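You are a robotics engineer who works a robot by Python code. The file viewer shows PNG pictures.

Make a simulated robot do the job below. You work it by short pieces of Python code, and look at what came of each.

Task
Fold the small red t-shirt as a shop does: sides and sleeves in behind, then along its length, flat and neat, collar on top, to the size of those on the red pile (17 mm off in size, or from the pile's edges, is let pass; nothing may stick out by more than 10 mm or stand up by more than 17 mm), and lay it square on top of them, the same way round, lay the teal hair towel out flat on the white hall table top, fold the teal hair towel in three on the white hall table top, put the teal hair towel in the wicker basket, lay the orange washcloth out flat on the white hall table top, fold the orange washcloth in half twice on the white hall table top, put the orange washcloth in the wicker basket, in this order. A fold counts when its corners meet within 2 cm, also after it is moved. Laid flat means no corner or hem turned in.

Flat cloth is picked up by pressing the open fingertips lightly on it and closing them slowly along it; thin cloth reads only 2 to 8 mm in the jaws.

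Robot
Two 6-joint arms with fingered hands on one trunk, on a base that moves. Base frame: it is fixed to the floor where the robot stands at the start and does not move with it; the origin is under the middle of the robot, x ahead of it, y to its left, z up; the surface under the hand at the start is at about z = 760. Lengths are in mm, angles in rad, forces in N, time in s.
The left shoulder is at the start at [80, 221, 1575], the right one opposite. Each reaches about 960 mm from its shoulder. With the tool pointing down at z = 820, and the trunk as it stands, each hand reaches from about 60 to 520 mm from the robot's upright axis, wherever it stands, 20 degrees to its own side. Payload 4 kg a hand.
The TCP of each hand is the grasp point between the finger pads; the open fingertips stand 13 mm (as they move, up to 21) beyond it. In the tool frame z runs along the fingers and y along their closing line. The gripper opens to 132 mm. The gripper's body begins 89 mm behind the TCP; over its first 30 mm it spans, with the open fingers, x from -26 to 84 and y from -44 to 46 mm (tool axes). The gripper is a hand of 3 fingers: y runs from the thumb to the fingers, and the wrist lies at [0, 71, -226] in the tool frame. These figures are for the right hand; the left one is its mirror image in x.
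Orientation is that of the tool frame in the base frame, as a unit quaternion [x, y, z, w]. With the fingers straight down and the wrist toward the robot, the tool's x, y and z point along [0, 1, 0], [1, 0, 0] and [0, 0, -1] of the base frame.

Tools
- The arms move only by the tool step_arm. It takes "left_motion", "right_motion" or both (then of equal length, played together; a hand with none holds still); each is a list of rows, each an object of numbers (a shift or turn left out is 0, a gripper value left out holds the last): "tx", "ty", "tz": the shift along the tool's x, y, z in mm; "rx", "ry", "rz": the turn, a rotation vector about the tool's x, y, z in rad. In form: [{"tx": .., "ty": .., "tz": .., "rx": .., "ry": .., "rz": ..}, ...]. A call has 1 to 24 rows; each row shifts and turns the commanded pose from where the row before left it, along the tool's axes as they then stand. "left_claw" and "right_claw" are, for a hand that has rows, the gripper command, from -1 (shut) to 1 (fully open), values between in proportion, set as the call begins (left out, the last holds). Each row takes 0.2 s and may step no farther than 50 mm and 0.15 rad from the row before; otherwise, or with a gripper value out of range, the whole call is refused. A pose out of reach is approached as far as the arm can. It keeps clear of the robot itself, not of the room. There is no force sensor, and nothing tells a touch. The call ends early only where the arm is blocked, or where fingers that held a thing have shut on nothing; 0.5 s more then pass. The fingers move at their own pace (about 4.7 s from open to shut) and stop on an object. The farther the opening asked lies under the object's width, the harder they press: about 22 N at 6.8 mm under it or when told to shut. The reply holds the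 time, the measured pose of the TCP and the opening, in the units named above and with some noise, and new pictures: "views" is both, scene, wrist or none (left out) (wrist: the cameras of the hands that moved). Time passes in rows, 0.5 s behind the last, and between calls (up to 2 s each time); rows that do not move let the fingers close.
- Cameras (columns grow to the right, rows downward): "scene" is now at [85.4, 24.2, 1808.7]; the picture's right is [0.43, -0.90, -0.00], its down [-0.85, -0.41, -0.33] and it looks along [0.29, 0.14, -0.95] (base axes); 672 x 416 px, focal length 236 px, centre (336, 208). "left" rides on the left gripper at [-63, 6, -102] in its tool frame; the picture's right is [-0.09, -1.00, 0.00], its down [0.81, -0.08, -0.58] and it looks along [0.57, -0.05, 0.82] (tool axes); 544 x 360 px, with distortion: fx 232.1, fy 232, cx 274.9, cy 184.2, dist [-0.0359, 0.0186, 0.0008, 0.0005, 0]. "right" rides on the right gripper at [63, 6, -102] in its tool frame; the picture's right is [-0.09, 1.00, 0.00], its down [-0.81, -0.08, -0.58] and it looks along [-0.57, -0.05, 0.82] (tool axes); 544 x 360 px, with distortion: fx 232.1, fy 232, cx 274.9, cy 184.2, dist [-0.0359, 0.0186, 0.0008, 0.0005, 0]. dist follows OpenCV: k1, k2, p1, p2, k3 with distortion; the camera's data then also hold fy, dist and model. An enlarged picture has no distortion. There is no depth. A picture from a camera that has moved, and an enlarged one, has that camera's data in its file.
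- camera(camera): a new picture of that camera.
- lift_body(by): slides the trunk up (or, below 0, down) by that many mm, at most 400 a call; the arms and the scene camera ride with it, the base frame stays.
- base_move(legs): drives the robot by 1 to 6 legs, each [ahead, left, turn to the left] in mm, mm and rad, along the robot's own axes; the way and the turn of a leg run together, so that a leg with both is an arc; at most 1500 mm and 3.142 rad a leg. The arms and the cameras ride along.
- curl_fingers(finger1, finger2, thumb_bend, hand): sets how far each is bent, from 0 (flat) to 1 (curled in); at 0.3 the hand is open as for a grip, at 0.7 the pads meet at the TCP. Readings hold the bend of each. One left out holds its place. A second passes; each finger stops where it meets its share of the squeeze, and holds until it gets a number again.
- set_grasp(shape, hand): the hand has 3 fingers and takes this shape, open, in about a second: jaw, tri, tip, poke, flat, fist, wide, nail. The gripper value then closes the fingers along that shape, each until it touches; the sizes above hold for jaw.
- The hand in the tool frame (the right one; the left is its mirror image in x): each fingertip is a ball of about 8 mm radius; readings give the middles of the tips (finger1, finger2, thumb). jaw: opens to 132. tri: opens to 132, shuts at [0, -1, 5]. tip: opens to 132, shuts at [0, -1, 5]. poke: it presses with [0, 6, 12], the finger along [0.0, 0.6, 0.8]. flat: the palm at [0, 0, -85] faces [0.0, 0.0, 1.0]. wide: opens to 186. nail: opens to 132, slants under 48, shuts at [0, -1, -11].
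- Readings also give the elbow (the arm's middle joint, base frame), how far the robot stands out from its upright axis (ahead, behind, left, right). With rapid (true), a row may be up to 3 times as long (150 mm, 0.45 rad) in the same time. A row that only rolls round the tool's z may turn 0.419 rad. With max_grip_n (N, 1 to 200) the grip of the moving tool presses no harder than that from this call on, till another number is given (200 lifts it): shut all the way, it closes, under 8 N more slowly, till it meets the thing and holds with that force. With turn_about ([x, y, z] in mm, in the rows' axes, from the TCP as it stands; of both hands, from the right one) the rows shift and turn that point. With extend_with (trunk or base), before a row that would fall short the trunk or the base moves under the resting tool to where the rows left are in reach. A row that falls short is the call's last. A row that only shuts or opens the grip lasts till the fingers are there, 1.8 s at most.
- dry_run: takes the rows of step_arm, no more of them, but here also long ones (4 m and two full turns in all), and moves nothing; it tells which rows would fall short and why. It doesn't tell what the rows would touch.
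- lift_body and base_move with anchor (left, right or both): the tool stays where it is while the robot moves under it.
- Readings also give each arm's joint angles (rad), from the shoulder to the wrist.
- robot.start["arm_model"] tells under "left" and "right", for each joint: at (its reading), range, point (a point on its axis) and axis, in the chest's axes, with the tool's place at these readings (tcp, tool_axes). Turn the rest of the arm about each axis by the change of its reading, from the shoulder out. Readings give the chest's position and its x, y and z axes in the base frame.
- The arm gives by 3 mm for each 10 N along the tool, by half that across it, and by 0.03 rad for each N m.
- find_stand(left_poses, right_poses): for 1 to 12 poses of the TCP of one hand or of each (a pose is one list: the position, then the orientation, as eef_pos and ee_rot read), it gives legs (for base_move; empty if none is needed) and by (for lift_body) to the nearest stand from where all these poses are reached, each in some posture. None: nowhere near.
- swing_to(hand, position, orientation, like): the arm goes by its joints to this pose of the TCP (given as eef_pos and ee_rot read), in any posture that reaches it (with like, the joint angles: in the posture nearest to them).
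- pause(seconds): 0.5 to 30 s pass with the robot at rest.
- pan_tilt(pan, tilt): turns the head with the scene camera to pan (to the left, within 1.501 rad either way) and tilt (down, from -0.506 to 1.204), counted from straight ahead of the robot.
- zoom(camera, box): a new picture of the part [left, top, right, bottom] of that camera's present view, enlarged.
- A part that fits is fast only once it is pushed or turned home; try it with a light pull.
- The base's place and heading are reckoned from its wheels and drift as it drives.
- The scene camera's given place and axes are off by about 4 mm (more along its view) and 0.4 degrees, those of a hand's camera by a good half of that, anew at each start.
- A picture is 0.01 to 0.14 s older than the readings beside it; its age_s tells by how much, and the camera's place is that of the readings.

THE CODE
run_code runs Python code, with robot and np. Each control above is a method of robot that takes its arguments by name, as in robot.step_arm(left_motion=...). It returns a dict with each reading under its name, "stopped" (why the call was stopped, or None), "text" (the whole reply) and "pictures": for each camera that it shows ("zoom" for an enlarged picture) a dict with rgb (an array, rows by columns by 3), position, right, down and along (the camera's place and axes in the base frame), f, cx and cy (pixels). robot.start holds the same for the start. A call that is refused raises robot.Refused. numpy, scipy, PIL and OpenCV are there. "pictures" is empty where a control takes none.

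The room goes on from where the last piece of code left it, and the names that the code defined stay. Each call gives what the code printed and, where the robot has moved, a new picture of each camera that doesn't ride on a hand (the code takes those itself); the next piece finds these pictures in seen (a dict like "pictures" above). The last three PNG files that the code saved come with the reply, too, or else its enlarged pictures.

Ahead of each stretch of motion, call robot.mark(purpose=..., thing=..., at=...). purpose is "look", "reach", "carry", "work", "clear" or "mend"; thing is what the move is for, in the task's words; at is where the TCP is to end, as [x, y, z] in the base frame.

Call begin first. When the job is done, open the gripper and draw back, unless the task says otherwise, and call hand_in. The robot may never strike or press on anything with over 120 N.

Request:
begin()

```text
The code runs in /workdir/runs/start0.
t: 0.0
left_eef_pos: [607.5, 363.6, 967.5]
left_ee_rot: [0.707, 0.708, -0.001, 0.0]
left_gripper_width: 131.9
left_shape: jaw
left_bend: [0.3, 0.3, 0.3]
left_fingertips: [[-11.9, 74.0, 5.1], [12.4, 73.5, 5.3], [-0.1, -75.4, 3.8]]
left_joint angles: [0.236, 0.841, 0.0, 0.367, -0.157, -1.887, -0.23]
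left_elbow: [376.0, 292.0, 1353.0]
right_eef_pos: [655.3, -190.9, 1027.4]
right_ee_rot: [0.707, 0.707, -0.001, 0.0]
right_gripper_width: 131.9
right_shape: jaw
right_bend: [0.3, 0.3, 0.3]
right_fingertips: [[12.0, 74.6, 5.4], [-12.1, 73.9, 5.2], [0.2, -74.7, 3.6]]
right_joint angles: [-0.045, 0.909, 0.0, 0.419, 0.031, -2.025, 0.051]
right_elbow: [399.0, -206.0, 1375.0]
trunk travel left (down, up): [-827.0, 13.0]
robot x, y, heading: [-1.1, 0.6, 0.0]
stands out: [780.0, 290.0, 410.0, 300.0]
chest position: [6.1, 0.8, 1574.8]
chest axes: [[1.0, 0.0, -0.0039], [0.0, 1.0, -0.0005], [0.0039, 0.0005, 1.0]]
head pan, tilt: [0.45, 1.236]
at 0 s; pictures: scene
```

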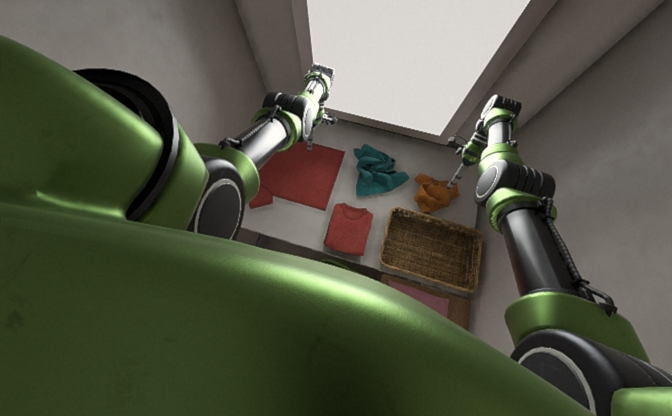

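```python
import numpy as np, cv2
from PIL import Image
s=robot.start
print({k:v for k,v in s.items() if k not in('pictures','text')})
p=s['pictures']['scene']; print({k:v for k,v in p.items() if k!='rgb'})
z=robot.zoom(camera='scene',box=[220,100,500,320])
print({k:v for k,v in z['pictures']['zoom'].items() if k!='rgb'}, z['pictures']['zoom']['rgb'].shape)
Image.fromarray(z['pictures']['zoom']['rgb']).save('z.png')
for c in ('left','right'):
    r=robot.camera(camera=c); Image.fromarray(r['pictures'][c]['rgb']).save(c+'.png'); print({k:v for k,v in r['pictures'][c].items() if k!='rgb'})
```

```text
{'stopped': None, 't': 0.0, 'left_eef_pos': [607.5, 363.6, 967.5], 'left_ee_rot': [0.707, 0.708, -0.001, 0.0], 'left_gripper_width': 131.9, 'left_shape': 'jaw', 'left_bend': [0.3, 0.3, 0.3], 'left_fingertips': [[-11.9, 74.0, 5.1], [12.4, 73.5, 5.3], [-0.1, -75.4, 3.8]], 'left_joint angles': [0.236, 0.841, 0.0, 0.367, -0.157, -1.887, -0.23], 'left_elbow': [376.0, 292.0, 1353.0], 'right_eef_pos': [655.3, -190.9, 1027.4], 'right_ee_rot': [0.707, 0.707, -0.001, 0.0], 'right_gripper_width': 131.9, 'right_shape': 'jaw', 'right_bend': [0.3, 0.3, 0.3], 'right_fingertips': [[12.0, 74.6, 5.4], [-12.1, 73.9, 5.2], [0.2, -74.7, 3.6]], 'right_joint angles': [-0.045, 0.909, 0.0, 0.419, 0.031, -2.025, 0.051], 'right_elbow': [399.0, -206.0, 1375.0], 'trunk travel left (down, up)': [-827.0, 13.0], 'robot x, y, heading': [-1.1, 0.6, 0.0], 'stands out': [780.0, 290.0, 410.0, 300.0], 'chest position': [6.1, 0.8, 1574.8], 'chest axes': [[1.0, 0.0, -0.0039], [0.0, 1.0, -0.0005], [0.0039, 0.0005, 1.0]], 'head pan, tilt': [0.45, 1.236], 'arm_model': {'left': {'at': [0.23562, 0.84055, 0.0, 0.36652, -0.15638, -1.886, -0.23091], 'range': [[-1.8675, 1.8675], [-1.15192, 2.16421], [0.0, 0.0], [0.03491, 2.56563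], [-2.86234, 2.86234], [-2.00713, 2.00713], [-3.00197, 3.00197]], 'point': [[73.4, 220.0, 104.2], [73.9, 220.0, 0.5], [155.6, 239.6, -74.2], [371.0, 291.2, -220.1], [457.6, 312.0, -294.2], [669.3, 362.8, -376.1], [624.6, 362.7, -430.0]], 'axis': [[-0.0039, -0.0005, 1.0], [0.2334, -0.9724, 0.0004], [0.0, 0.0, 0.0], [0.2334, -0.9724, 0.0004], [-0.9101, -0.2183, 0.3522], [0.1772, -0.9734, -0.1454], [0.6382, 0.0012, 0.7699]], 'slides': [False, False, False, False, False, False, False], 'tcp': [599.9, 362.6, -602.1], 'tool_axes': [[-0.001, 1.0, -0.0007], [1.0, 0.001, 0.006], [0.006, -0.0007, -1.0]]}, 'right': {'at': [-0.04625, 0.90949, 0.0, 0.41905, 0.03194, -2.02371, 0.05044], 'range': [[-1.8675, 1.8675], [-1.15192, 2.16421], [0.0, 0.0], [0.03491, 2.56563], [-2.86234, 2.86234], [-2.00713, 2.00713], [-3.00197, 3.00197]], 'point': [[73.4, -221.7, 103.9], [73.9, -221.6, 0.3], [162.8, -217.5, -68.4], [393.5, -206.8, -198.8], [490.8, -202.3, -261.5], [716.6, -191.8, -316.4], [671.9, -191.8, -370.3]], 'axis': [[0.0039, 0.0005, -1.0], [0.0462, -0.9989, -0.0003], [0.0, 0.0, 0.0], [0.0462, -0.9989, -0.0003], [0.9707, 0.045, -0.2361], [0.0387, -0.9988, -0.0313], [-0.6381, -0.0006, -0.77]], 'slides': [False, False, False, False, False, False, False], 'tcp': [647.2, -192.0, -542.5], 'tool_axes': [[0.0001, 1.0, -0.0009], [1.0, -0.0001, 0.0061], [0.0061, -0.0009, -1.0]]}}}
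{'position': array([  85.4,   24.2, 1808.7]), 'right': array([ 0.4346, -0.9006, -0.0012]), 'down': array([-0.8517, -0.4106, -0.3254]), 'along': array([ 0.2926,  0.1425, -0.9456]), 'f': 236.5, 'cx': 336.0, 'cy': 208.0, 'age_s': 0.035}
{'position': array([  85.4,   24.2, 1808.7]), 'right': array([ 0.4346, -0.9006, -0.0012]), 'down': array([-0.8517, -0.4106, -0.3254]), 'along': array([ 0.2926,  0.1425, -0.9456]), 'f': 447.2, 'cx': 290.6, 'cy': 204.2, 'age_s': 0.035} (416, 672, 3)
{'position': array([ 613.5,  299.8, 1069.1]), 'right': array([-0.9957, -0.0925,  0.0037]), 'down': array([-0.0737,  0.8156,  0.5739]), 'along': array([-0.0561,  0.5711, -0.8189]), 'f': 232.1, 'cx': 274.9, 'cy': 184.2, 'fy': 232.0, 'dist': array([-0.0359,  0.0186,  0.0008,  0.0005,  0.    ]), 'model': 'radial', 'age_s': 0.043}
{'position': array([ 661.5, -127.2, 1128.2]), 'right': array([ 0.9956, -0.0939, -0.0032]), 'down': array([-0.0749, -0.8133,  0.5772]), 'along': array([-0.0567, -0.5744, -0.8166]), 'f': 232.1, 'cx': 274.9, 'cy': 184.2, 'fy': 232.0, 'dist': array([-0.0359,  0.0186,  0.0008,  0.0005,  0.    ]), 'model': 'radial', 'age_s': 0.028}
at 0 s; pictures: z.png, left.png, right.png
```

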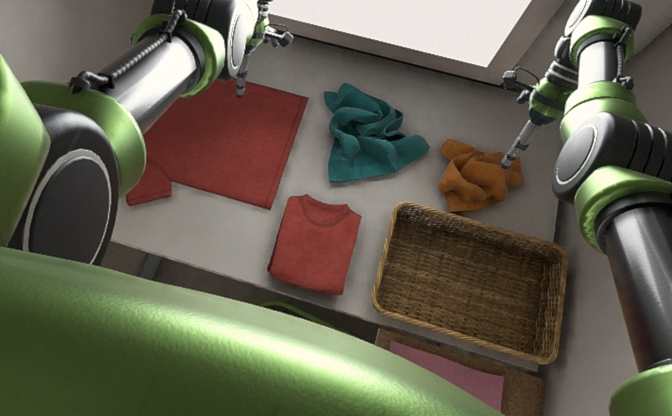

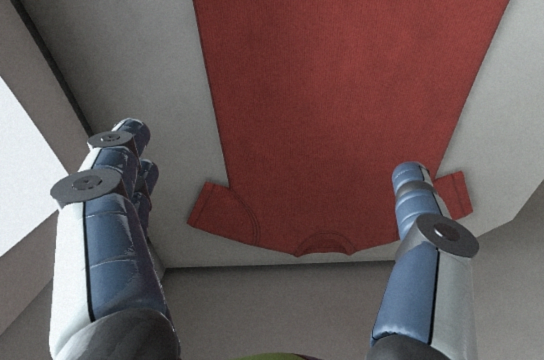

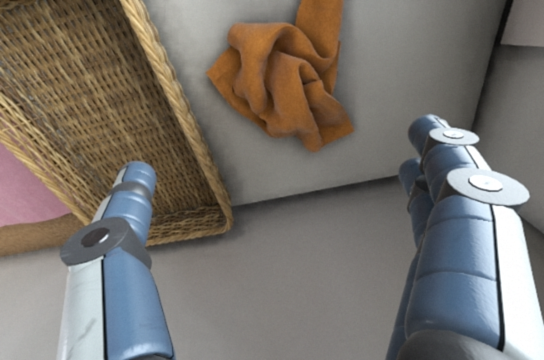

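```python
from scipy.spatial.transform import Rotation as Rot
def proj(p,P):
    P=np.asarray(P,float); d=P-np.array(p['position'])
    x=d@np.array(p['right']); y=d@np.array(p['down']); z=d@np.array(p['along'])
    z=np.where(z<1,np.nan,z)
    x=x/z;y=y/z
    if p.get('dist') is not None:
        k1,k2,p1,p2,k3=p['dist']; r2=x*x+y*y; g=1+k1*r2+k2*r2*r2+k3*r2**3
        x,y=x*g+2*p1*x*y+p2*(r2+2*x*x), y*g+p1*(r2+2*y*y)+2*p2*x*y
    return np.stack([p['f']*x+p['cx'],p.get('fy',p['f'])*y+p['cy']],-1)
def ray(p,u,v):
    x=(u-p['cx'])/p['f']; y=(v-p['cy'])/p.get('fy',p['f'])
    if p.get('dist') is not None:
        x,y=cv2.undistortPoints(np.array([[[x,y]]],float),np.eye(3),np.array(p['dist'],float))[0,0]
    d=x*np.array(p['right'])+y*np.array(p['down'])+np.array(p['along'])
    return d/np.linalg.norm(d)
def onz(p,u,v,z=760):
    d=ray(p,u,v); o=np.array(p['position']); return o+d*(z-o[2])/d[2]
def tri(obs):
    A=np.zeros((3,3));b=np.zeros(3)
    for p,u,v in obs:
        d=ray(p,u,v);M=np.eye(3)-np.outer(d,d);A+=M;b+=M@np.array(p['position'])
    X=np.linalg.solve(A,b)
    return X,[np.linalg.norm(np.cross(ray(p,u,v),X-np.array(p['position']))) for p,u,v in obs]
def ortho(ps,xr,yr,z=760,s=1.0,grid=50,name=None,gain=1.0):
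    # up = +x, left = +y ; s px per mm
    if isinstance(ps,dict): ps=[ps]
    H=int((xr[1]-xr[0])*s);W=int((yr[1]-yr[0])*s)
    X=xr[1]-(np.arange(H))/s;Y=yr[1]-np.arange(W)/s
    P=np.stack(np.broadcast_arrays(X[:,None],Y[None,:],z),-1).astype(float)
    out=np.zeros((H,W,3),np.uint8);best=np.full((H,W),-1.0)
    for p in ps:
        uv=np.nan_to_num(proj(p,P),nan=-99).astype(np.float32)
        h,w=p['rgb'].shape[:2]
        m=np.minimum(np.minimum(uv[...,0],w-1-uv[...,0]),np.minimum(uv[...,1],h-1-uv[...,1]))
        im=cv2.remap(p['rgb'],uv[...,0],uv[...,1],cv2.INTER_CUBIC)
        k=(m>0)&(m>best); out[k]=im[k];best[k]=m[k]
    raw=out.copy()
    out=np.clip(out.astype(float)*gain,0,255).astype(np.uint8)
    if grid:
        ov=out.copy()
        for x in range(int(np.ceil(xr[0]/grid))*grid,int(xr[1])+1,grid):
            r=int(round((xr[1]-x)*s));cv2.line(ov,(0,r),(W,r),(255,255,0),1)
        for y in range(int(np.ceil(yr[0]/grid))*grid,int(yr[1])+1,grid):
            c=int(round((yr[1]-y)*s));cv2.line(ov,(c,0),(c,H),(255,255,0),1)
        out=cv2.addWeighted(ov,0.25,out,0.75,0)
        for x in range(int(np.ceil(xr[0]/grid))*grid,int(xr[1])+1,grid):
            r=int(round((xr[1]-x)*s));cv2.putText(out,str(x),(0,r+4),0,0.4,(0,255,255),1)
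        for y in range(int(np.ceil(yr[0]/grid))*grid,int(yr[1])+1,grid):
            c=int(round((yr[1]-y)*s));cv2.putText(out,str(y),(c-12,12),0,0.4,(0,255,255),1)
    if name: Image.fromarray(out).save(name)
    return raw
def scene_tiles(xr,yr,z=760,w=112):
    p=robot.camera(camera='scene')['pictures']['scene']
    C=proj(p,[[x,y,z] for x in xr for y in yr]); lo=np.maximum(C.min(0)-3,0);hi=np.minimum(C.max(0)+3,[672,416])
    h=w*416/672; ps=[]
    nx=max(1,int(np.ceil((hi[0]-lo[0])/(w*0.9))));ny=max(1,int(np.ceil((hi[1]-lo[1])/(h*0.9))))
    for i in range(nx):
        for j in range(ny):
            cx=lo[0]+(hi[0]-lo[0])*(i+.5)/nx; cy=lo[1]+(hi[1]-lo[1])*(j+.5)/ny
            cx=min(max(cx,w/2),672-w/2);cy=min(max(cy,h/2),416-h/2)
            ps.append(robot.zoom(camera='scene',box=[int(cx-w/2),int(cy-h/2),int(cx+w/2),int(cy+h/2)])['pictures']['zoom'])
    return ps
T0=scene_tiles((200,850),(-550,850))
print(len(T0))
ortho(T0,(200,850),(-550,850),s=1.0,name='o.png',gain=1.3)
L0=robot.camera(camera='left')['pictures']['left'];R0=robot.camera(camera='right')['pictures']['right']
ortho(L0,(250,850),(150,850),s=1.3,name='l.png',gain=1.2);
ortho(R0,(250,850),(-550,150),s=1.3,name='r.png');
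```

```text
16
at 0 s; pictures: o.png, l.png, r.png
```

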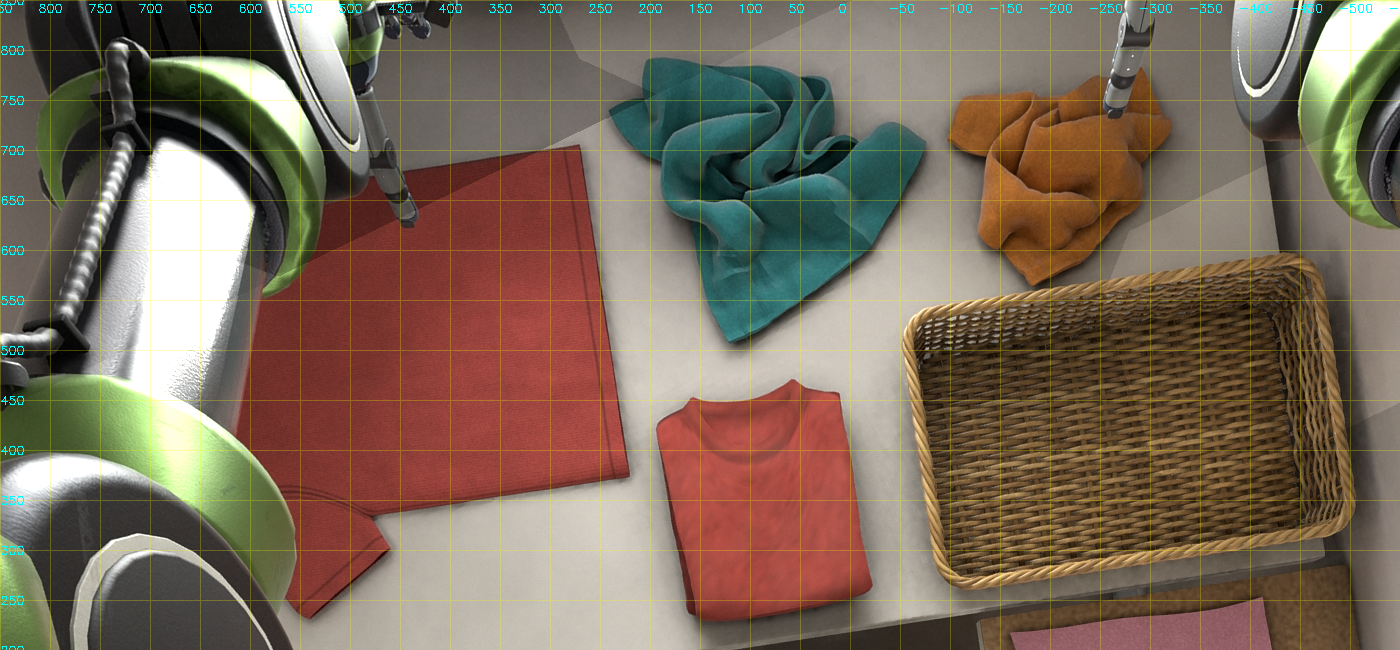

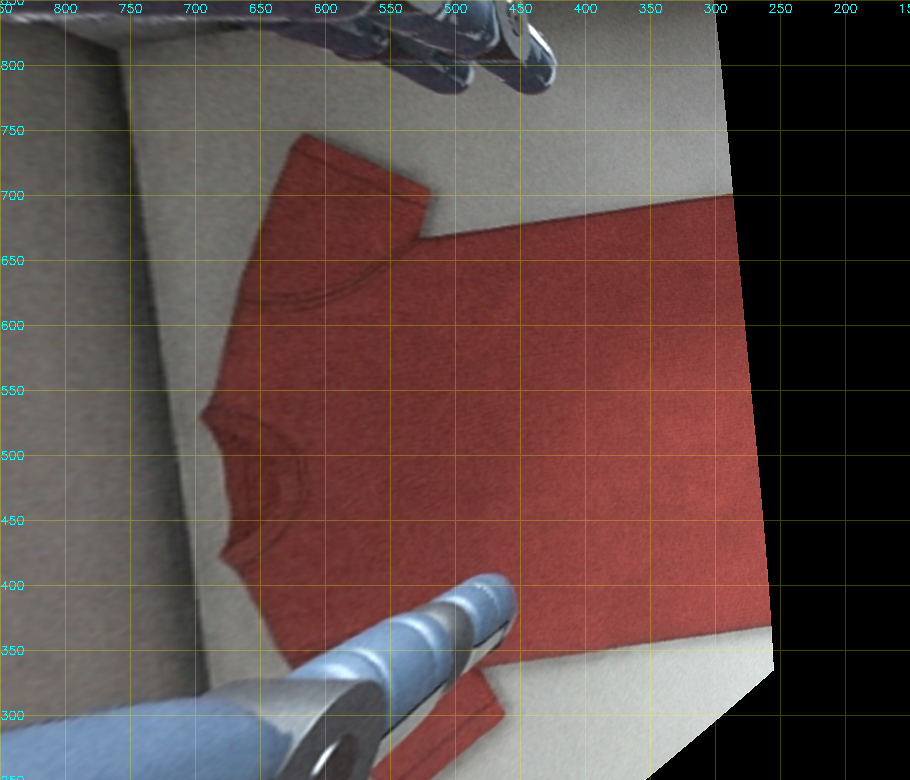

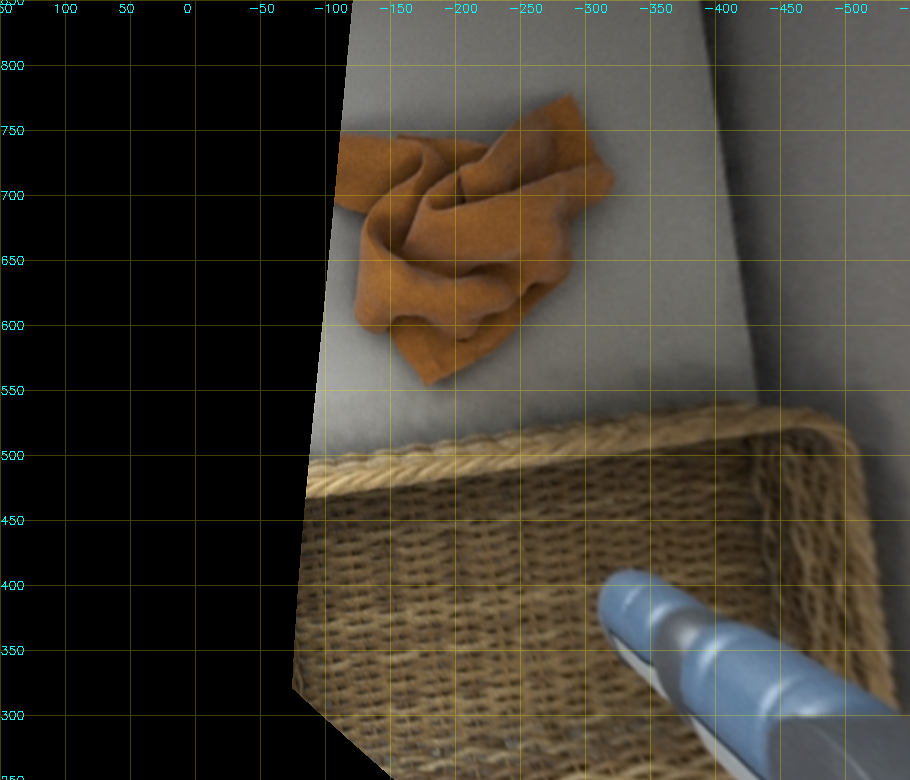

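```python
z=robot.zoom(camera='left',box=[270,210,380,283])['pictures']['zoom'];Image.fromarray(np.clip(z['rgb']*1.8,0,255).astype(np.uint8)).save('a.png')
ortho(z,(380,580),(580,740),s=4,name='c.png',gain=1.8,grid=0)
z=robot.zoom(camera='scene',box=[305,195,417,264])['pictures']['zoom'];Image.fromarray(z['rgb']).save('b.png')
```

```text
at 0 s; pictures: a.png, c.png, b.png
```

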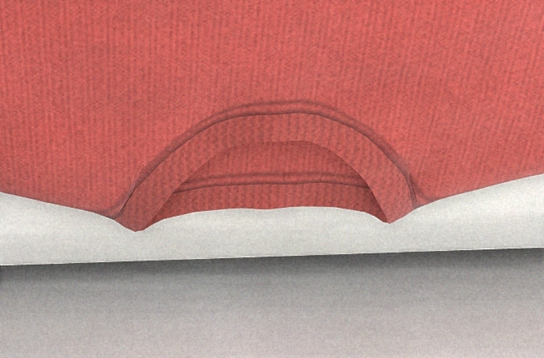

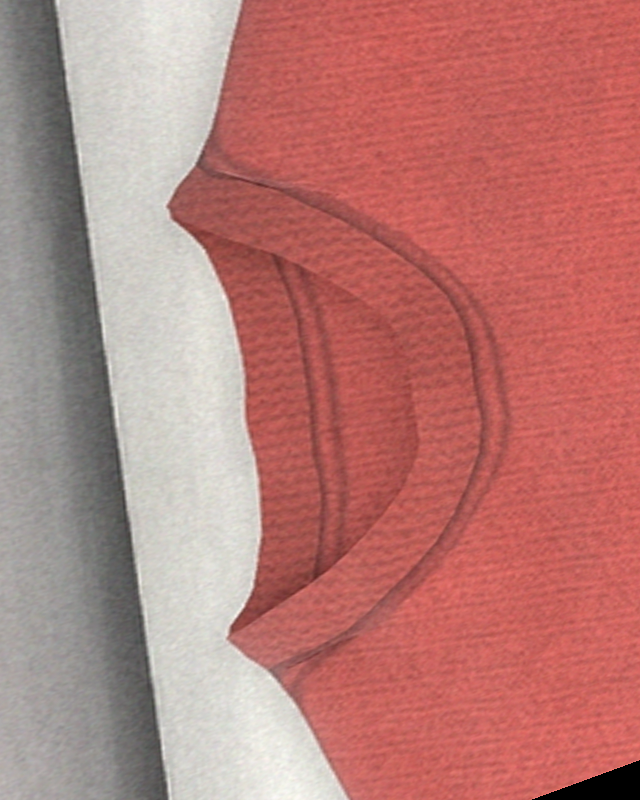

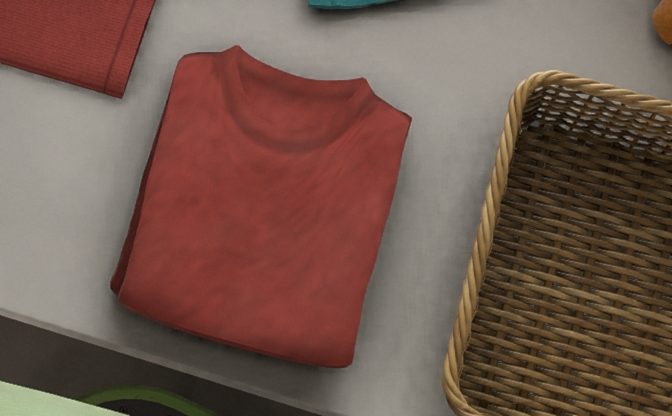

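```python
z=robot.zoom(camera='scene',box=[220,190,500,363])['pictures']['zoom'];Image.fromarray(np.clip(255*(z['rgb']/255.)**0.6,0,255).astype(np.uint8)).save('a.png')
z=robot.camera(camera='scene')['pictures']['scene'];Image.fromarray(np.clip(255*(z['rgb']/255.)**0.7,0,255).astype(np.uint8)).resize((1344,832),Image.BICUBIC).save('b.png')
Image.fromarray(np.clip(255*(L0['rgb']/255.)**0.6,0,255).astype(np.uint8)).resize((1088,720),Image.BICUBIC).save('c.png')
print([m for m in dir(robot) if not m.startswith('_')])
import os; print(os.cpu_count())
```

```text
['Refused', 'start']
2
at 0 s; pictures: a.png, b.png, c.png
```

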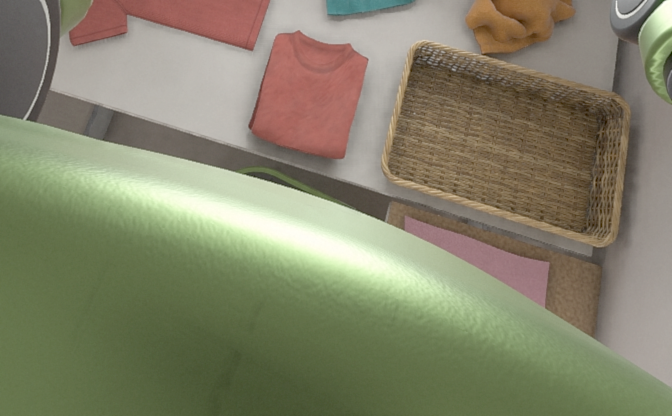

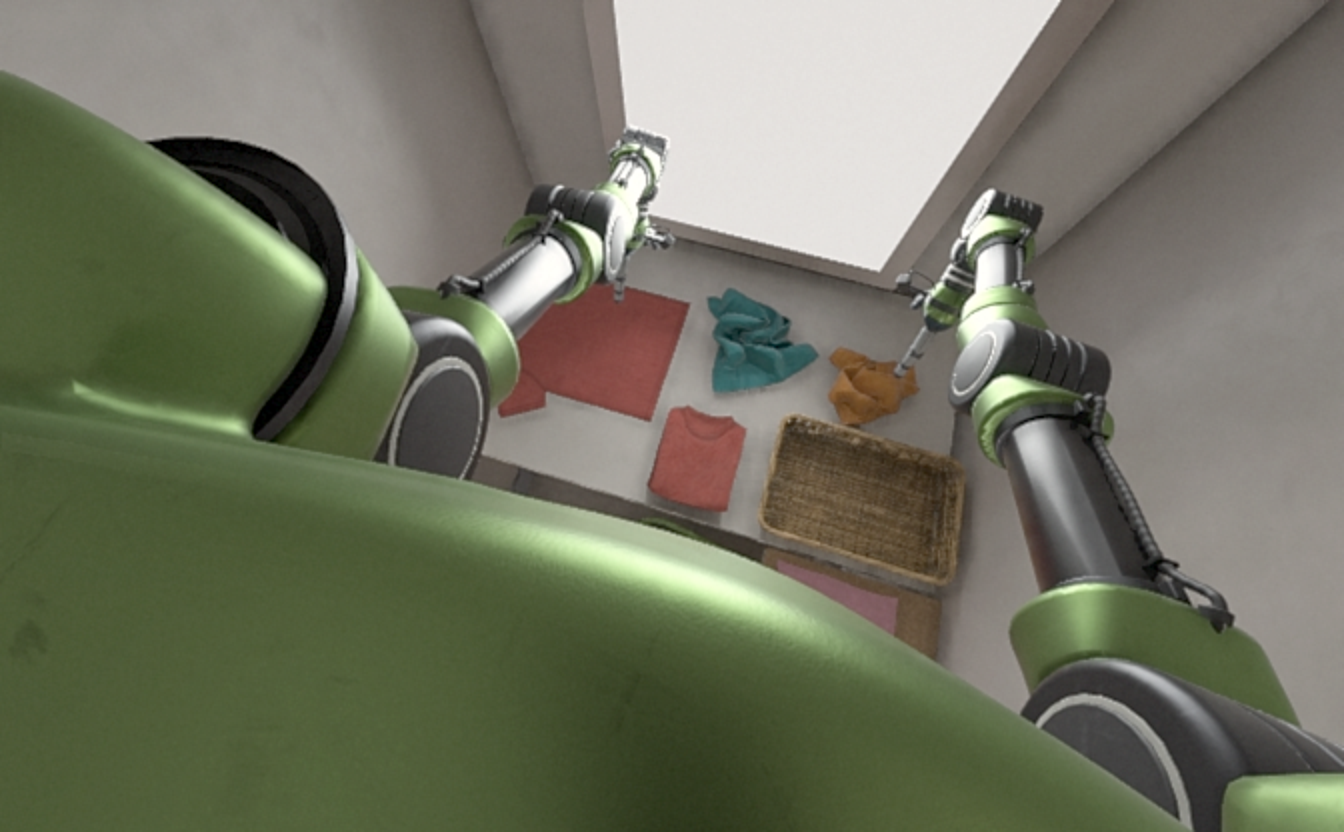

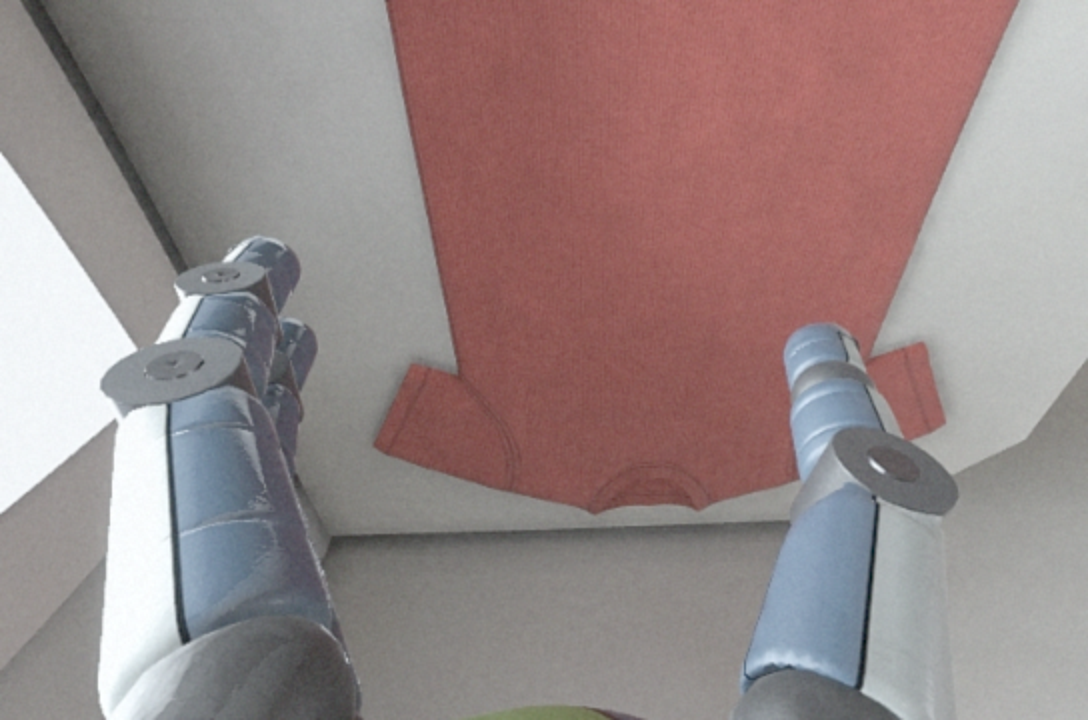

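```python
S0=robot.camera(camera='scene')['pictures']['scene']
TH=0.147
def RT(): return Rot.from_rotvec([0,0,TH]).as_matrix()
def t2b(P): return np.asarray(P,float)@RT().T
def b2t(P): return np.asarray(P,float)@RT()
def tp(p):
    q=dict(p)
    for k in('position','right','down','along'): q[k]=b2t(p[k])
    return q
np.set_printoptions(precision=1,suppress=True,linewidth=160)
for nm,(u,v),z in [('strip',(259,240),0),('strip',(259,240),80),('basering',(335,261),250),('backL',(333,118),760),('backR',(448,146),760),('frameR',(441,135),800)]:
    print(nm,b2t(onz(S0,u,v,z)))
for nm,(u,v) in [('leftedge',(165,268)),('leftedge',(390,261)),('corner',(512,221)),('back',(10,2)),('back',(90,132))]:
    print(nm,b2t(onz(L0,u,v,760)))
ortho([tp(S0)],(150,1000),(-650,750),s=1.0,name='a.png',gain=1.3)
ortho([tp(L0)],(150,1000),(150,750),s=1.2,name='b.png',gain=1.3)
ortho([tp(p) for p in T0],(200,520),(-120,240),s=3,name='c.png',gain=1.3);
```

```text
strip [254.7 689.4   0. ]
strip [247.3 659.4  80. ]
basering [251.4  71.2 250. ]
backL [917.6 288.8 760. ]
backR [ 926.2 -329.9  760. ]
frameR [ 948.3 -273.4  800. ]
leftedge [915.3 634.1 760. ]
leftedge [425.4 638.4 760. ]
corner [223.3 531.8 760. ]
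back [925.7 174.3 760. ]
back [918.9 317.4 760. ]
at 0 s; pictures: a.png, b.png, c.png
```

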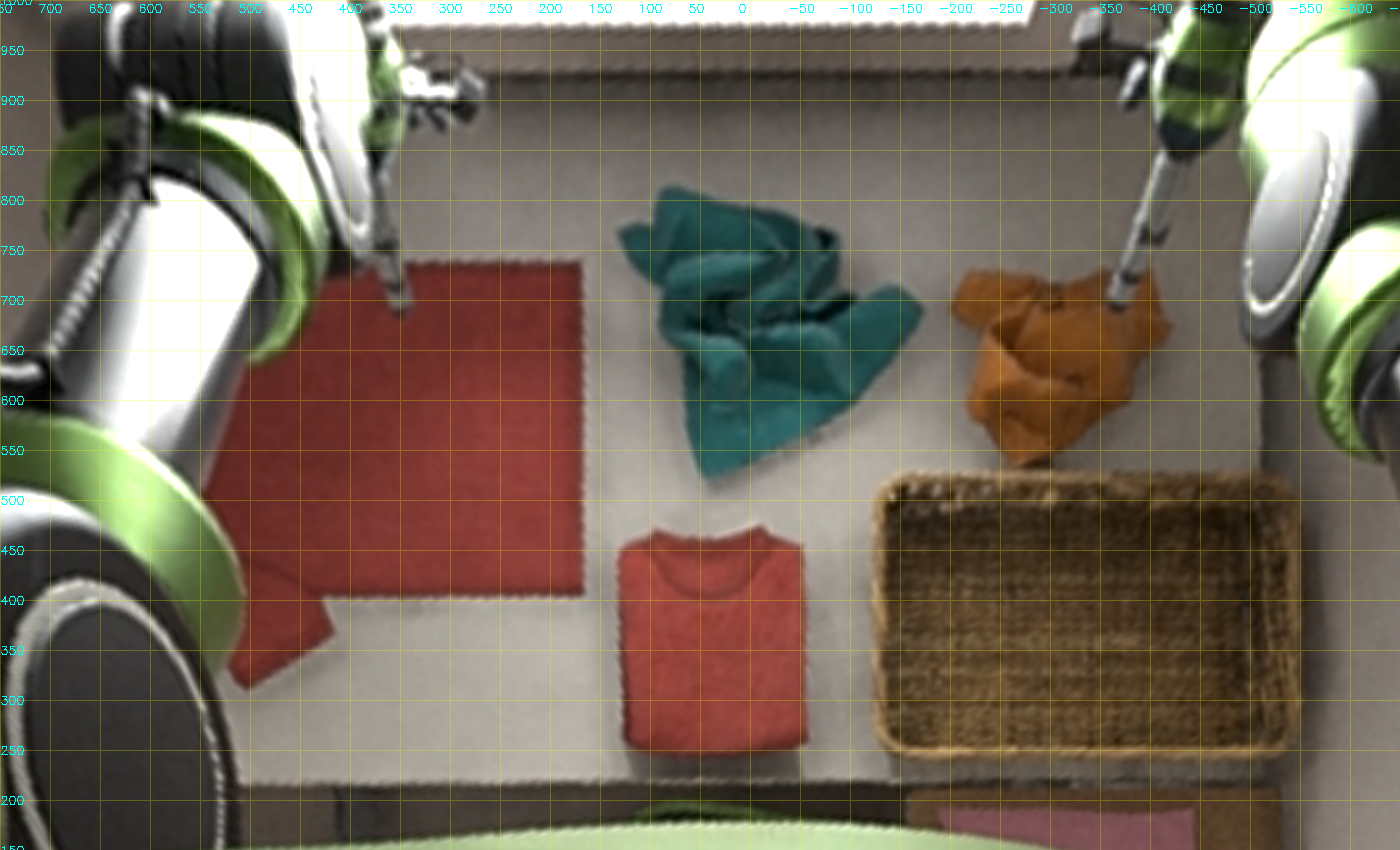

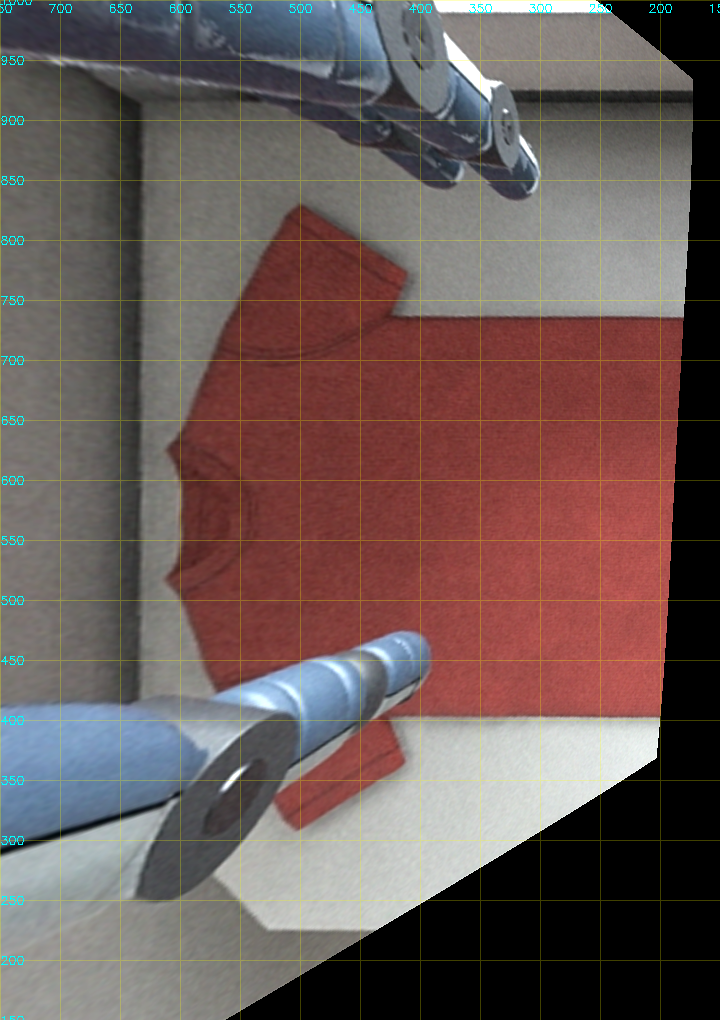

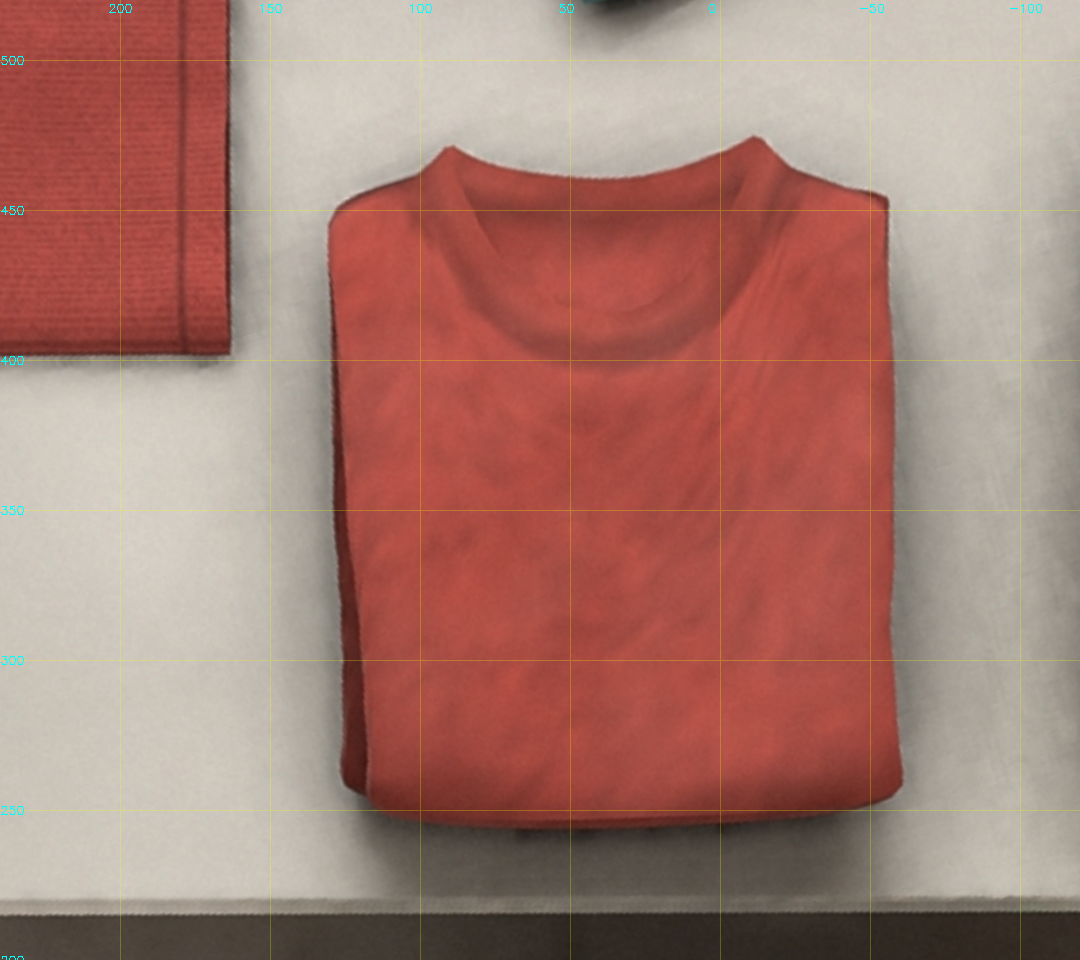

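```python
AM=robot.start['arm_model']
def rv(a,t):
    a=np.asarray(a,float);K=np.array([[0,-a[2],a[1]],[a[2],0,-a[0]],[-a[1],a[0],0]]);return np.eye(3)+np.sin(t)*K+(1-np.cos(t))*K@K
JI=[0,1,3,4,5,6]
MD={}
for h in('left','right'):
    m=AM[h];ax=np.array(m['axis'],float);n=np.linalg.norm(ax,axis=1);n[n==0]=1
    U,_,Vt=np.linalg.svd(np.array(m['tool_axes']).T)
    MD[h]=dict(at=np.array(m['at']),ax=ax/n[:,None],pt=np.array(m['point'],float),tcp=np.array(m['tcp'],float),R=U@Vt,rg=np.array(m['range']))
def fk(h,q):
    m=MD[h];R=np.eye(3);t=np.zeros(3);pts=[];axs=[]
    for i in range(7):
        p=R@m['pt'][i]+t;a=R@m['ax'][i];pts.append(p);axs.append(a)
        if i==2: continue
        Q=rv(a,q[i]-m['at'][i]);R=Q@R;t=Q@(t-p)+p
    return R@m['tcp']+t,R@m['R'],np.array(pts),np.array(axs)
def ik(h,P,R,q0,it=60):
    q=np.array(q0,float);rg=MD[h]['rg']
    for k in range(it):
        p,Rm,pts,axs=fk(h,q)
        e=np.r_[P-p,300*Rot.from_matrix(R@Rm.T).as_rotvec()]
        if np.linalg.norm(e)<0.2:break
        J=np.r_[np.cross(axs[JI],p-pts[JI]).T,300*axs[JI].T]
        dq=J.T@np.linalg.solve(J@J.T+25*np.eye(6),e);mx=np.abs(dq).max()
        if mx>0.3:dq*=0.3/mx
        q[JI]+=dq;q=np.clip(q,rg[:,0],rg[:,1])
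    return q,np.linalg.norm(e)
def ori(psi,tilt=0,tdir=0):
    # table frame; psi: direction thumb->fingers (deg); the hand's back leans by tilt toward direction tdir
    R=Rot.from_rotvec([0,0,np.radians(psi)]).as_matrix()@np.array([[0,1,0],[1,0,0],[0,0,-1.]])
    a=np.radians(tdir);return rv([-np.sin(a),np.cos(a),0],np.radians(tilt))@R
def margin(h,q):
    rg=MD[h]['rg'];return min(min(q[i]-rg[i,0],rg[i,1]-q[i]) for i in JI)
def ikbest(h,P,R):
    best=None
    for a in(-2.4,0,2.4):
      for b in (-0.8,0,0.8):
        q,e=ik(h,P,R,[0,0.3,0,1.0,b,-1.2,a],40)
        if e<1 and (best is None or margin(h,q)>best[1]):best=(q,margin(h,q))
        if best is not None and best[1]>0.1: return best
    return best
for cz in(1575,1450,1330):
  print('chest',cz)
  for psi in(0,45,90,135,160,-160,-135,-90,-45):
    s=''
    for u in(250,350,450,550,650,750):
        b=ikbest('left',np.array([u,150,770-cz]),ori(psi));s+=' %5s'%('-' if b is None else '%.2f'%b[1])
    print(psi,s)
```

```text
chest 1575
0   0.28  0.30     -     -     -     -
45   0.47  0.46  0.29     -     -     -
90   0.80  0.83  0.75     -     -     -
135   0.69  0.92  0.97  0.29     -     -
160   0.04  0.20  0.35  0.50     -     -
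-160   0.73  0.93  0.98  0.41     -     -
-135   0.79  0.99  0.89     -     -     -
-90   0.48  0.57  0.60     -     -     -
-45   0.29  0.34     -     -     -     -
chest 1450
0      -     -     -  0.18     -     -
45   0.15  0.10  0.12  0.27     -     -
90   0.60  0.54  0.53  0.60     -     -
135   0.52  0.77  0.79  0.82  0.71     -
160      -  0.06  0.15  0.21  0.29     -
-160   0.56  0.77  0.70  0.65  0.69     -
-135   0.61  0.73  0.80  0.89  0.59     -
-90   0.16  0.24  0.32  0.45     -     -
-45      -     -  0.00  0.21     -     -
chest 1330
0      -     -     -     -     -     -
45      -     -     -     -  0.15     -
90   0.31  0.27  0.26  0.31  0.44     -
135   0.25  0.40  0.60  0.63  0.69  0.52
160      -  0.01  0.08  0.12  0.16  0.25
-160   0.27  0.41  0.53  0.47  0.47  0.56
-135   0.31  0.46  0.52  0.60  0.72  0.28
-90      -     -  0.04  0.14  0.32     -
-45      -     -     -     -  0.17     -
at 0 s; pictures: none, as the robot has not moved
```

```python
from scipy.spatial.transform import Slerp
def caps(h,q,C,CR=np.eye(3)):
    p,R,pts,axs=fk(h,q); p=CR@p+C;R=CR@R;pts=pts@CR.T+C
    sx=1 if h=='right' else -1
    return [(pts[1],pts[3],55),(pts[3],pts[3],68),(pts[3],pts[5],48),(pts[5],p+R@[0,0,-125],45),(p+R@[0,0,-100],p+R@[0,0,-5],30),(p+R@[0,0,-105],p+R@[sx*62,6,-105],26)]
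def segd(a,b,c,d):
    t=np.linspace(0,1,12)[:,None];A=a+(b-a)*t;B=c+(d-c)*t
    return np.linalg.norm(A[:,None]-B[None],axis=2).min()
def clear(cl,cr):
    aa=min(segd(a,b,c,d)-r-s for a,b,r in cl for c,d,s in cr)
    wl=min(665-max(a[1],b[1])-r for a,b,r in cl+cr)
    wb=min(925-max(a[0],b[0])-r for a,b,r in cl+cr)
    return aa,wl,wb
def interp(keys,n=5):
    out=[]
    for (p0,R0),(p1,R1) in zip(keys[:-1],keys[1:]):
        w=Rot.from_matrix(R1@R0.T).as_rotvec()
        for t in np.arange(n)/n: out.append((np.array(p0)*(1-t)+np.array(p1)*t,Rot.from_rotvec(w*t).as_matrix()@R0))
    out.append((np.array(keys[-1][0],float),keys[-1][1]));return out
def test(KL,KR,C,q0=None,n=4,verbose=True):
    C=np.array(C,float);PL=interp(KL,n);PR=interp(KR,n);q={};worst=[9,9,999,999,999];
    for i,(a,b) in enumerate(zip(PL,PR)):
        e={}
        for h,(P,R) in(('left',a),('right',b)):
            if h not in q:
                if q0 and h in q0: q[h]=q0[h]
                else:
                    bb=ikbest(h,P-C,R);q[h]=bb[0] if bb else MD[h]['at']
            q[h],e[h]=ik(h,P-C,R,q[h])
        c=clear(caps('left',q['left'],C),caps('right',q['right'],C))
        m=[margin(h,q[h]) if e[h]<1 else -e[h]/100 for h in('left','right')]
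        worst=np.minimum(worst,[*m,*c])
        if verbose and i%n==0: print(i//n,'mL %.2f mR %.2f'%tuple(m),'aa %.0f wl %.0f wb %.0f'%c,np.round(q['left'][JI],1),np.round(q['right'][JI],1))
    return worst,q
def pair(c,ang,half,z,lean,psL=0,psR=0):
    # ang: turn of the hand line (0: along v, left hand at +v); lean toward the turned +u
    d=np.array([-np.sin(np.radians(ang)),np.cos(np.radians(ang)),0]);c=np.array([c[0],c[1],z])
    return (c+d*half,ori(ang+psL,lean,ang)),(c-d*half,ori(ang+psR,lean,ang))
for nm,ks in [('N',[((480,373),0,780,0),((520,373),0,950,-10),((500,300),45,1130,-20),((490,200),90,1110,0),((490,350),90,950,0),((490,530),90,785,0)]),
              ('F',[((660,373),0,780,0),((600,373),0,950,-25),((520,420),45,1130,-40),((490,540),90,1110,-40),((490,380),90,950,-40),((490,210),90,785,-30)])]:
  for cz in (1575,1500,1430):
    print(nm,cz)
    K=[pair(c,a,187,z,l) for c,a,z,l in ks]
    print(test([k[0] for k in K],[k[1] for k in K],[6,270,cz])[0])
```

```text
N 1575
0 mL -0.24 mR -0.32 aa 203 wl 59 wb 341 [ 0.1  0.5  0.3 -0.1 -1.6 -0.1] [-0.3  0.7  0.   0.2 -1.4  0.2]
1 mL -0.31 mR -12.34 aa 328 wl 57 wb 219 [ 0.1  0.3  1.3 -0.1 -2.  -0.2] [-0.2  2.2  0.   1.5 -1.5 -3. ]
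2 mL -1.40 mR -11.66 aa 320 wl 105 wb 236 [-0.2 -0.1  2.4  0.4 -2.   1.3] [-0.3  2.2  0.   1.2 -2.  -3. ]
3 mL 0.37 mR -11.12 aa 281 wl 104 wb 330 [-0.8 -0.1  2.2  0.5 -1.6  2.5] [-0.7  2.2  0.   2.9 -2.  -3. ]
4 mL 0.61 mR -12.42 aa 260 wl 74 wb 385 [-0.3 -0.4  2.   0.7 -1.4  1.8] [-0.8  2.2  0.   2.9 -2.  -3. ]
5 mL 0.53 mR -14.00 aa 239 wl 16 wb 444 [ 0.5 -0.2  1.3  0.6 -1.5  0.9] [-0.9  2.2  0.   2.9 -2.  -3. ]
[ -1.4 -14.  197.5  16.3 218.9]
N 1500
0 mL 0.11 mR 0.17 aa 198 wl 57 wb 326 [ 0.1  0.4  0.8 -0.1 -1.9 -0.1] [-0.3  0.4  0.7  0.2 -1.8  0.3]
1 mL -1.27 mR -1.10 aa 194 wl 54 wb 301 [ 0.1  0.3  1.6 -0.1 -2.  -0.2] [-0.3  0.3  1.5  0.2 -2.   0.4]
2 mL -2.81 mR -1.76 aa 156 wl 116 wb 173 [-0.1  0.1  2.5  0.8 -2.   1.6] [-0.2  0.6  1.6 -0.3 -2.  -0.8]
3 mL 0.23 mR -0.07 aa -30 wl 120 wb 200 [-0.8  0.   2.3  0.5 -1.8  2.6] [-0.4  0.8  1.1 -0.7 -2.  -1.5]
4 mL 0.39 mR -0.55 aa 154 wl 74 wb 244 [-0.3 -0.4  2.2  0.7 -1.5  1.9] [-0.6  1.1  0.  -0.5 -1.6 -0.9]
5 mL 0.34 mR -2.27 aa 140 wl 16 wb 344 [ 0.5 -0.3  1.6  0.6 -1.7  1.1] [-0.7  1.   0.  -0.4 -1.5 -0.7]
[ -2.8  -2.3 -30.4  16.3 172.9]
N 1430
0 mL -0.58 mR -0.40 aa 197 wl 57 wb 326 [ 0.1  0.3  1.2 -0.1 -2.  -0.2] [-0.3  0.3  1.1  0.2 -2.   0.3]
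1 mL -2.34 mR -2.07 aa 192 wl 51 wb 252 [ 0.1  0.3  1.8 -0.1 -2.  -0.2] [-0.3  0.3  1.7  0.2 -2.   0.4]
2 mL -3.28 mR -2.52 aa 100 wl 120 wb 149 [-0.1  0.4  2.5  1.7 -2.   2.5] [-0.2  0.7  1.7 -0.4 -2.  -0.9]
3 mL 0.02 mR -0.49 aa -45 wl 120 wb 187 [-0.8  0.2  2.4  0.5 -2.   2.7] [-0.4  0.9  1.1 -0.8 -2.  -1.6]
4 mL 0.21 mR -0.28 aa 107 wl 79 wb 225 [-0.3 -0.4  2.4  0.7 -1.7  2.1] [-0.6  1.   0.4 -0.6 -1.8 -1. ]
5 mL 0.18 mR -1.92 aa 127 wl 16 wb 329 [ 0.5 -0.3  1.9  0.6 -1.8  1.2] [-0.7  0.9  0.4 -0.4 -1.8 -0.8]
[ -3.9  -2.9 -45.   16.3 148.9]
F 1575
0 mL -1.45 mR -1.52 aa 214 wl 68 wb 258 [ 0.1  0.7  0.4 -0.1 -1.7 -0.1] [-0.2  0.7  0.4  0.1 -1.7  0.2]
1 mL 0.20 mR 0.23 aa 198 wl 57 wb 297 [ 0.1  0.3  1.2 -0.  -1.8 -0.1] [-0.3  0.4  1.2  0.1 -1.8  0.3]
2 mL -0.40 mR 0.06 aa 189 wl 85 wb 245 [-0.  -0.3  2.4  0.  -2.   0.8] [-0.3  0.5  1.5  0.  -1.9 -0.5]
3 mL -0.08 mR -0.40 aa 146 wl 89 wb 233 [-0.2 -0.4  2.4  0.  -2.   1.8] [-0.6  1.2  0.   0.  -1.3 -1. ]
4 mL 0.42 mR -0.41 aa 154 wl 78 wb 234 [-0.7 -0.2  1.8  0.  -1.6  2.3] [-0.4  1.   0.   0.  -1.  -1.2]
5 mL 0.52 mR -1.08 aa 134 wl 120 wb 279 [-1.   0.2  0.8  0.1 -0.9  2.5] [-0.2  0.8  0.  -0.2 -0.9 -1.3]
[ -1.5  -1.5 134.2  57.  224. ]
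F 1500
0 mL -0.99 mR -1.06 aa 209 wl 66 wb 227 [ 0.1  0.7  0.4 -0.1 -1.8 -0.1] [-0.2  0.7  0.4  0.1 -1.8  0.2]
1 mL -0.07 mR 0.01 aa 198 wl 57 wb 293 [ 0.1  0.3  1.5 -0.  -2.  -0.2] [-0.3  0.3  1.4  0.1 -2.   0.3]
2 mL -1.60 mR -0.48 aa 178 wl 86 wb 221 [-0.  -0.1  2.6  0.  -2.   0.8] [-0.3  0.5  1.6  0.  -2.  -0.5]
3 mL -1.27 mR -0.21 aa 104 wl 99 wb 216 [-0.2 -0.2  2.6  0.  -2.   1.8] [-0.6  1.2  0.3  0.  -1.5 -1. ]
4 mL 0.20 mR -0.04 aa 116 wl 79 wb 204 [-0.7 -0.2  2.   0.  -1.8  2.3] [-0.4  1.   0.1  0.  -1.1 -1.2]
5 mL 0.48 mR -0.59 aa 156 wl 120 wb 244 [-1.   0.1  1.2  0.1 -1.2  2.5] [-0.2  0.8  0.1 -0.2 -1.  -1.3]
[ -1.6  -1.1  94.   57.  200.5]
F 1430
0 mL -0.60 mR -0.67 aa 206 wl 63 wb 198 [ 0.1  0.8  0.4 -0.1 -1.9 -0.1] [-0.2  0.8  0.4  0.1 -1.9  0.2]
1 mL -0.86 mR -0.74 aa 195 wl 56 wb 249 [ 0.1  0.3  1.6 -0.  -2.  -0.2] [-0.3  0.4  1.6  0.1 -2.   0.3]
2 mL -2.59 mR -1.19 aa 158 wl 86 wb 192 [-0.   0.1  2.6  0.  -2.   0.8] [-0.3  0.6  1.7  0.  -2.  -0.5]
3 mL -2.38 mR -0.05 aa 100 wl 89 wb 196 [-0.2  0.   2.6  0.  -2.   1.8] [-0.6  1.5  0.   0.  -1.4 -1. ]
4 mL -0.04 mR -10.07 aa 112 wl 90 wb 182 [-0.7 -0.2  2.2  0.  -2.   2.3] [-0.5  1.3  0.   0.2  2.  -0.9]
5 mL 0.46 mR -0.32 aa 86 wl 120 wb 213 [-1.   0.1  1.5  0.1 -1.4  2.5] [-0.2  0.8  0.4  2.9  1.2  1.8]
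[ -2.7 -10.1  74.4  56.  175.8]
at 0 s; pictures: none, as the robot has not moved
```

```python
def branch(h,P,R,sgn):
    return ik(h,P,R,[0,0.2,0,1.0,0,-0.8,sgn*2.4],80)
for cz in(1500,1400):
 C=np.array([6,270,cz])
 for u in(480,660):
  for h,v in(('left',560),('right',187)):
    s=''
    for psi in(170,180,190,195,200,210,220):
        o=[]
        for sg in(1,-1):
            q,e=branch(h,np.array([u,v,775])-C,ori(psi),sg)
            if e<1:o.append('%+.2f'%q[6])
        s+=' %d:%s'%(psi,'/'.join(o))
    print(cz,u,h,s)
q,e=branch('left',np.array([480,200,-700]),ori(260),1);print(q,e)
q,e=branch('left',np.array([480,200,-700]),ori(260),-1);print(q,e)
q,e=branch('right',np.array([480,-200,-700]),ori(260),1);print(q,e)
q,e=branch('right',np.array([480,-200,-700]),ori(260),-1);print(q,e)
```

```text
1500 480 left  170:+2.49 180:+2.80 190: 195:-2.96 200:-2.79 210:-2.48 220:-2.23
1500 480 right  170:-2.25 180:-2.51 190:-2.83 195:-3.00 200: 210:+2.77 220:+2.46
1500 660 left  170:+2.31 180:+2.78 190:-2.98 195:-2.72 200:-2.48 210:-1.98 220:
1500 660 right  170: 180: 190: 195: 200: 210: 220:
1400 480 left  170:+2.63 180:+2.88 190: 195: 200:-2.88 210:-2.63 220:-2.41
1400 480 right  170:-2.43 180:-2.65 190:-2.90 195: 200: 210:+2.86 220:+2.61
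1400 660 left  170:+2.68 180:+2.95 190: 195:-2.92 200:-2.78 210:-2.53 220:-2.30
1400 660 right  170:-2.51 180:-2.77 190: 195: 200:+2.96 210:+2.68 220:+2.43
[-0.2  0.7  0.   0.4 -0.8 -1.2  3. ] 632.7613741837772
[-0.2  0.1  0.   1.3 -0.7 -1.4 -1.4] 0.05313466578452083
[ 0.1  0.1  0.   1.3  0.7 -1.4  1.5] 0.00407323671173361
[ 0.1  0.5  0.   0.8  0.7 -1.3 -3. ] 567.220569162402
at 0 s; pictures: none, as the robot has not moved
```

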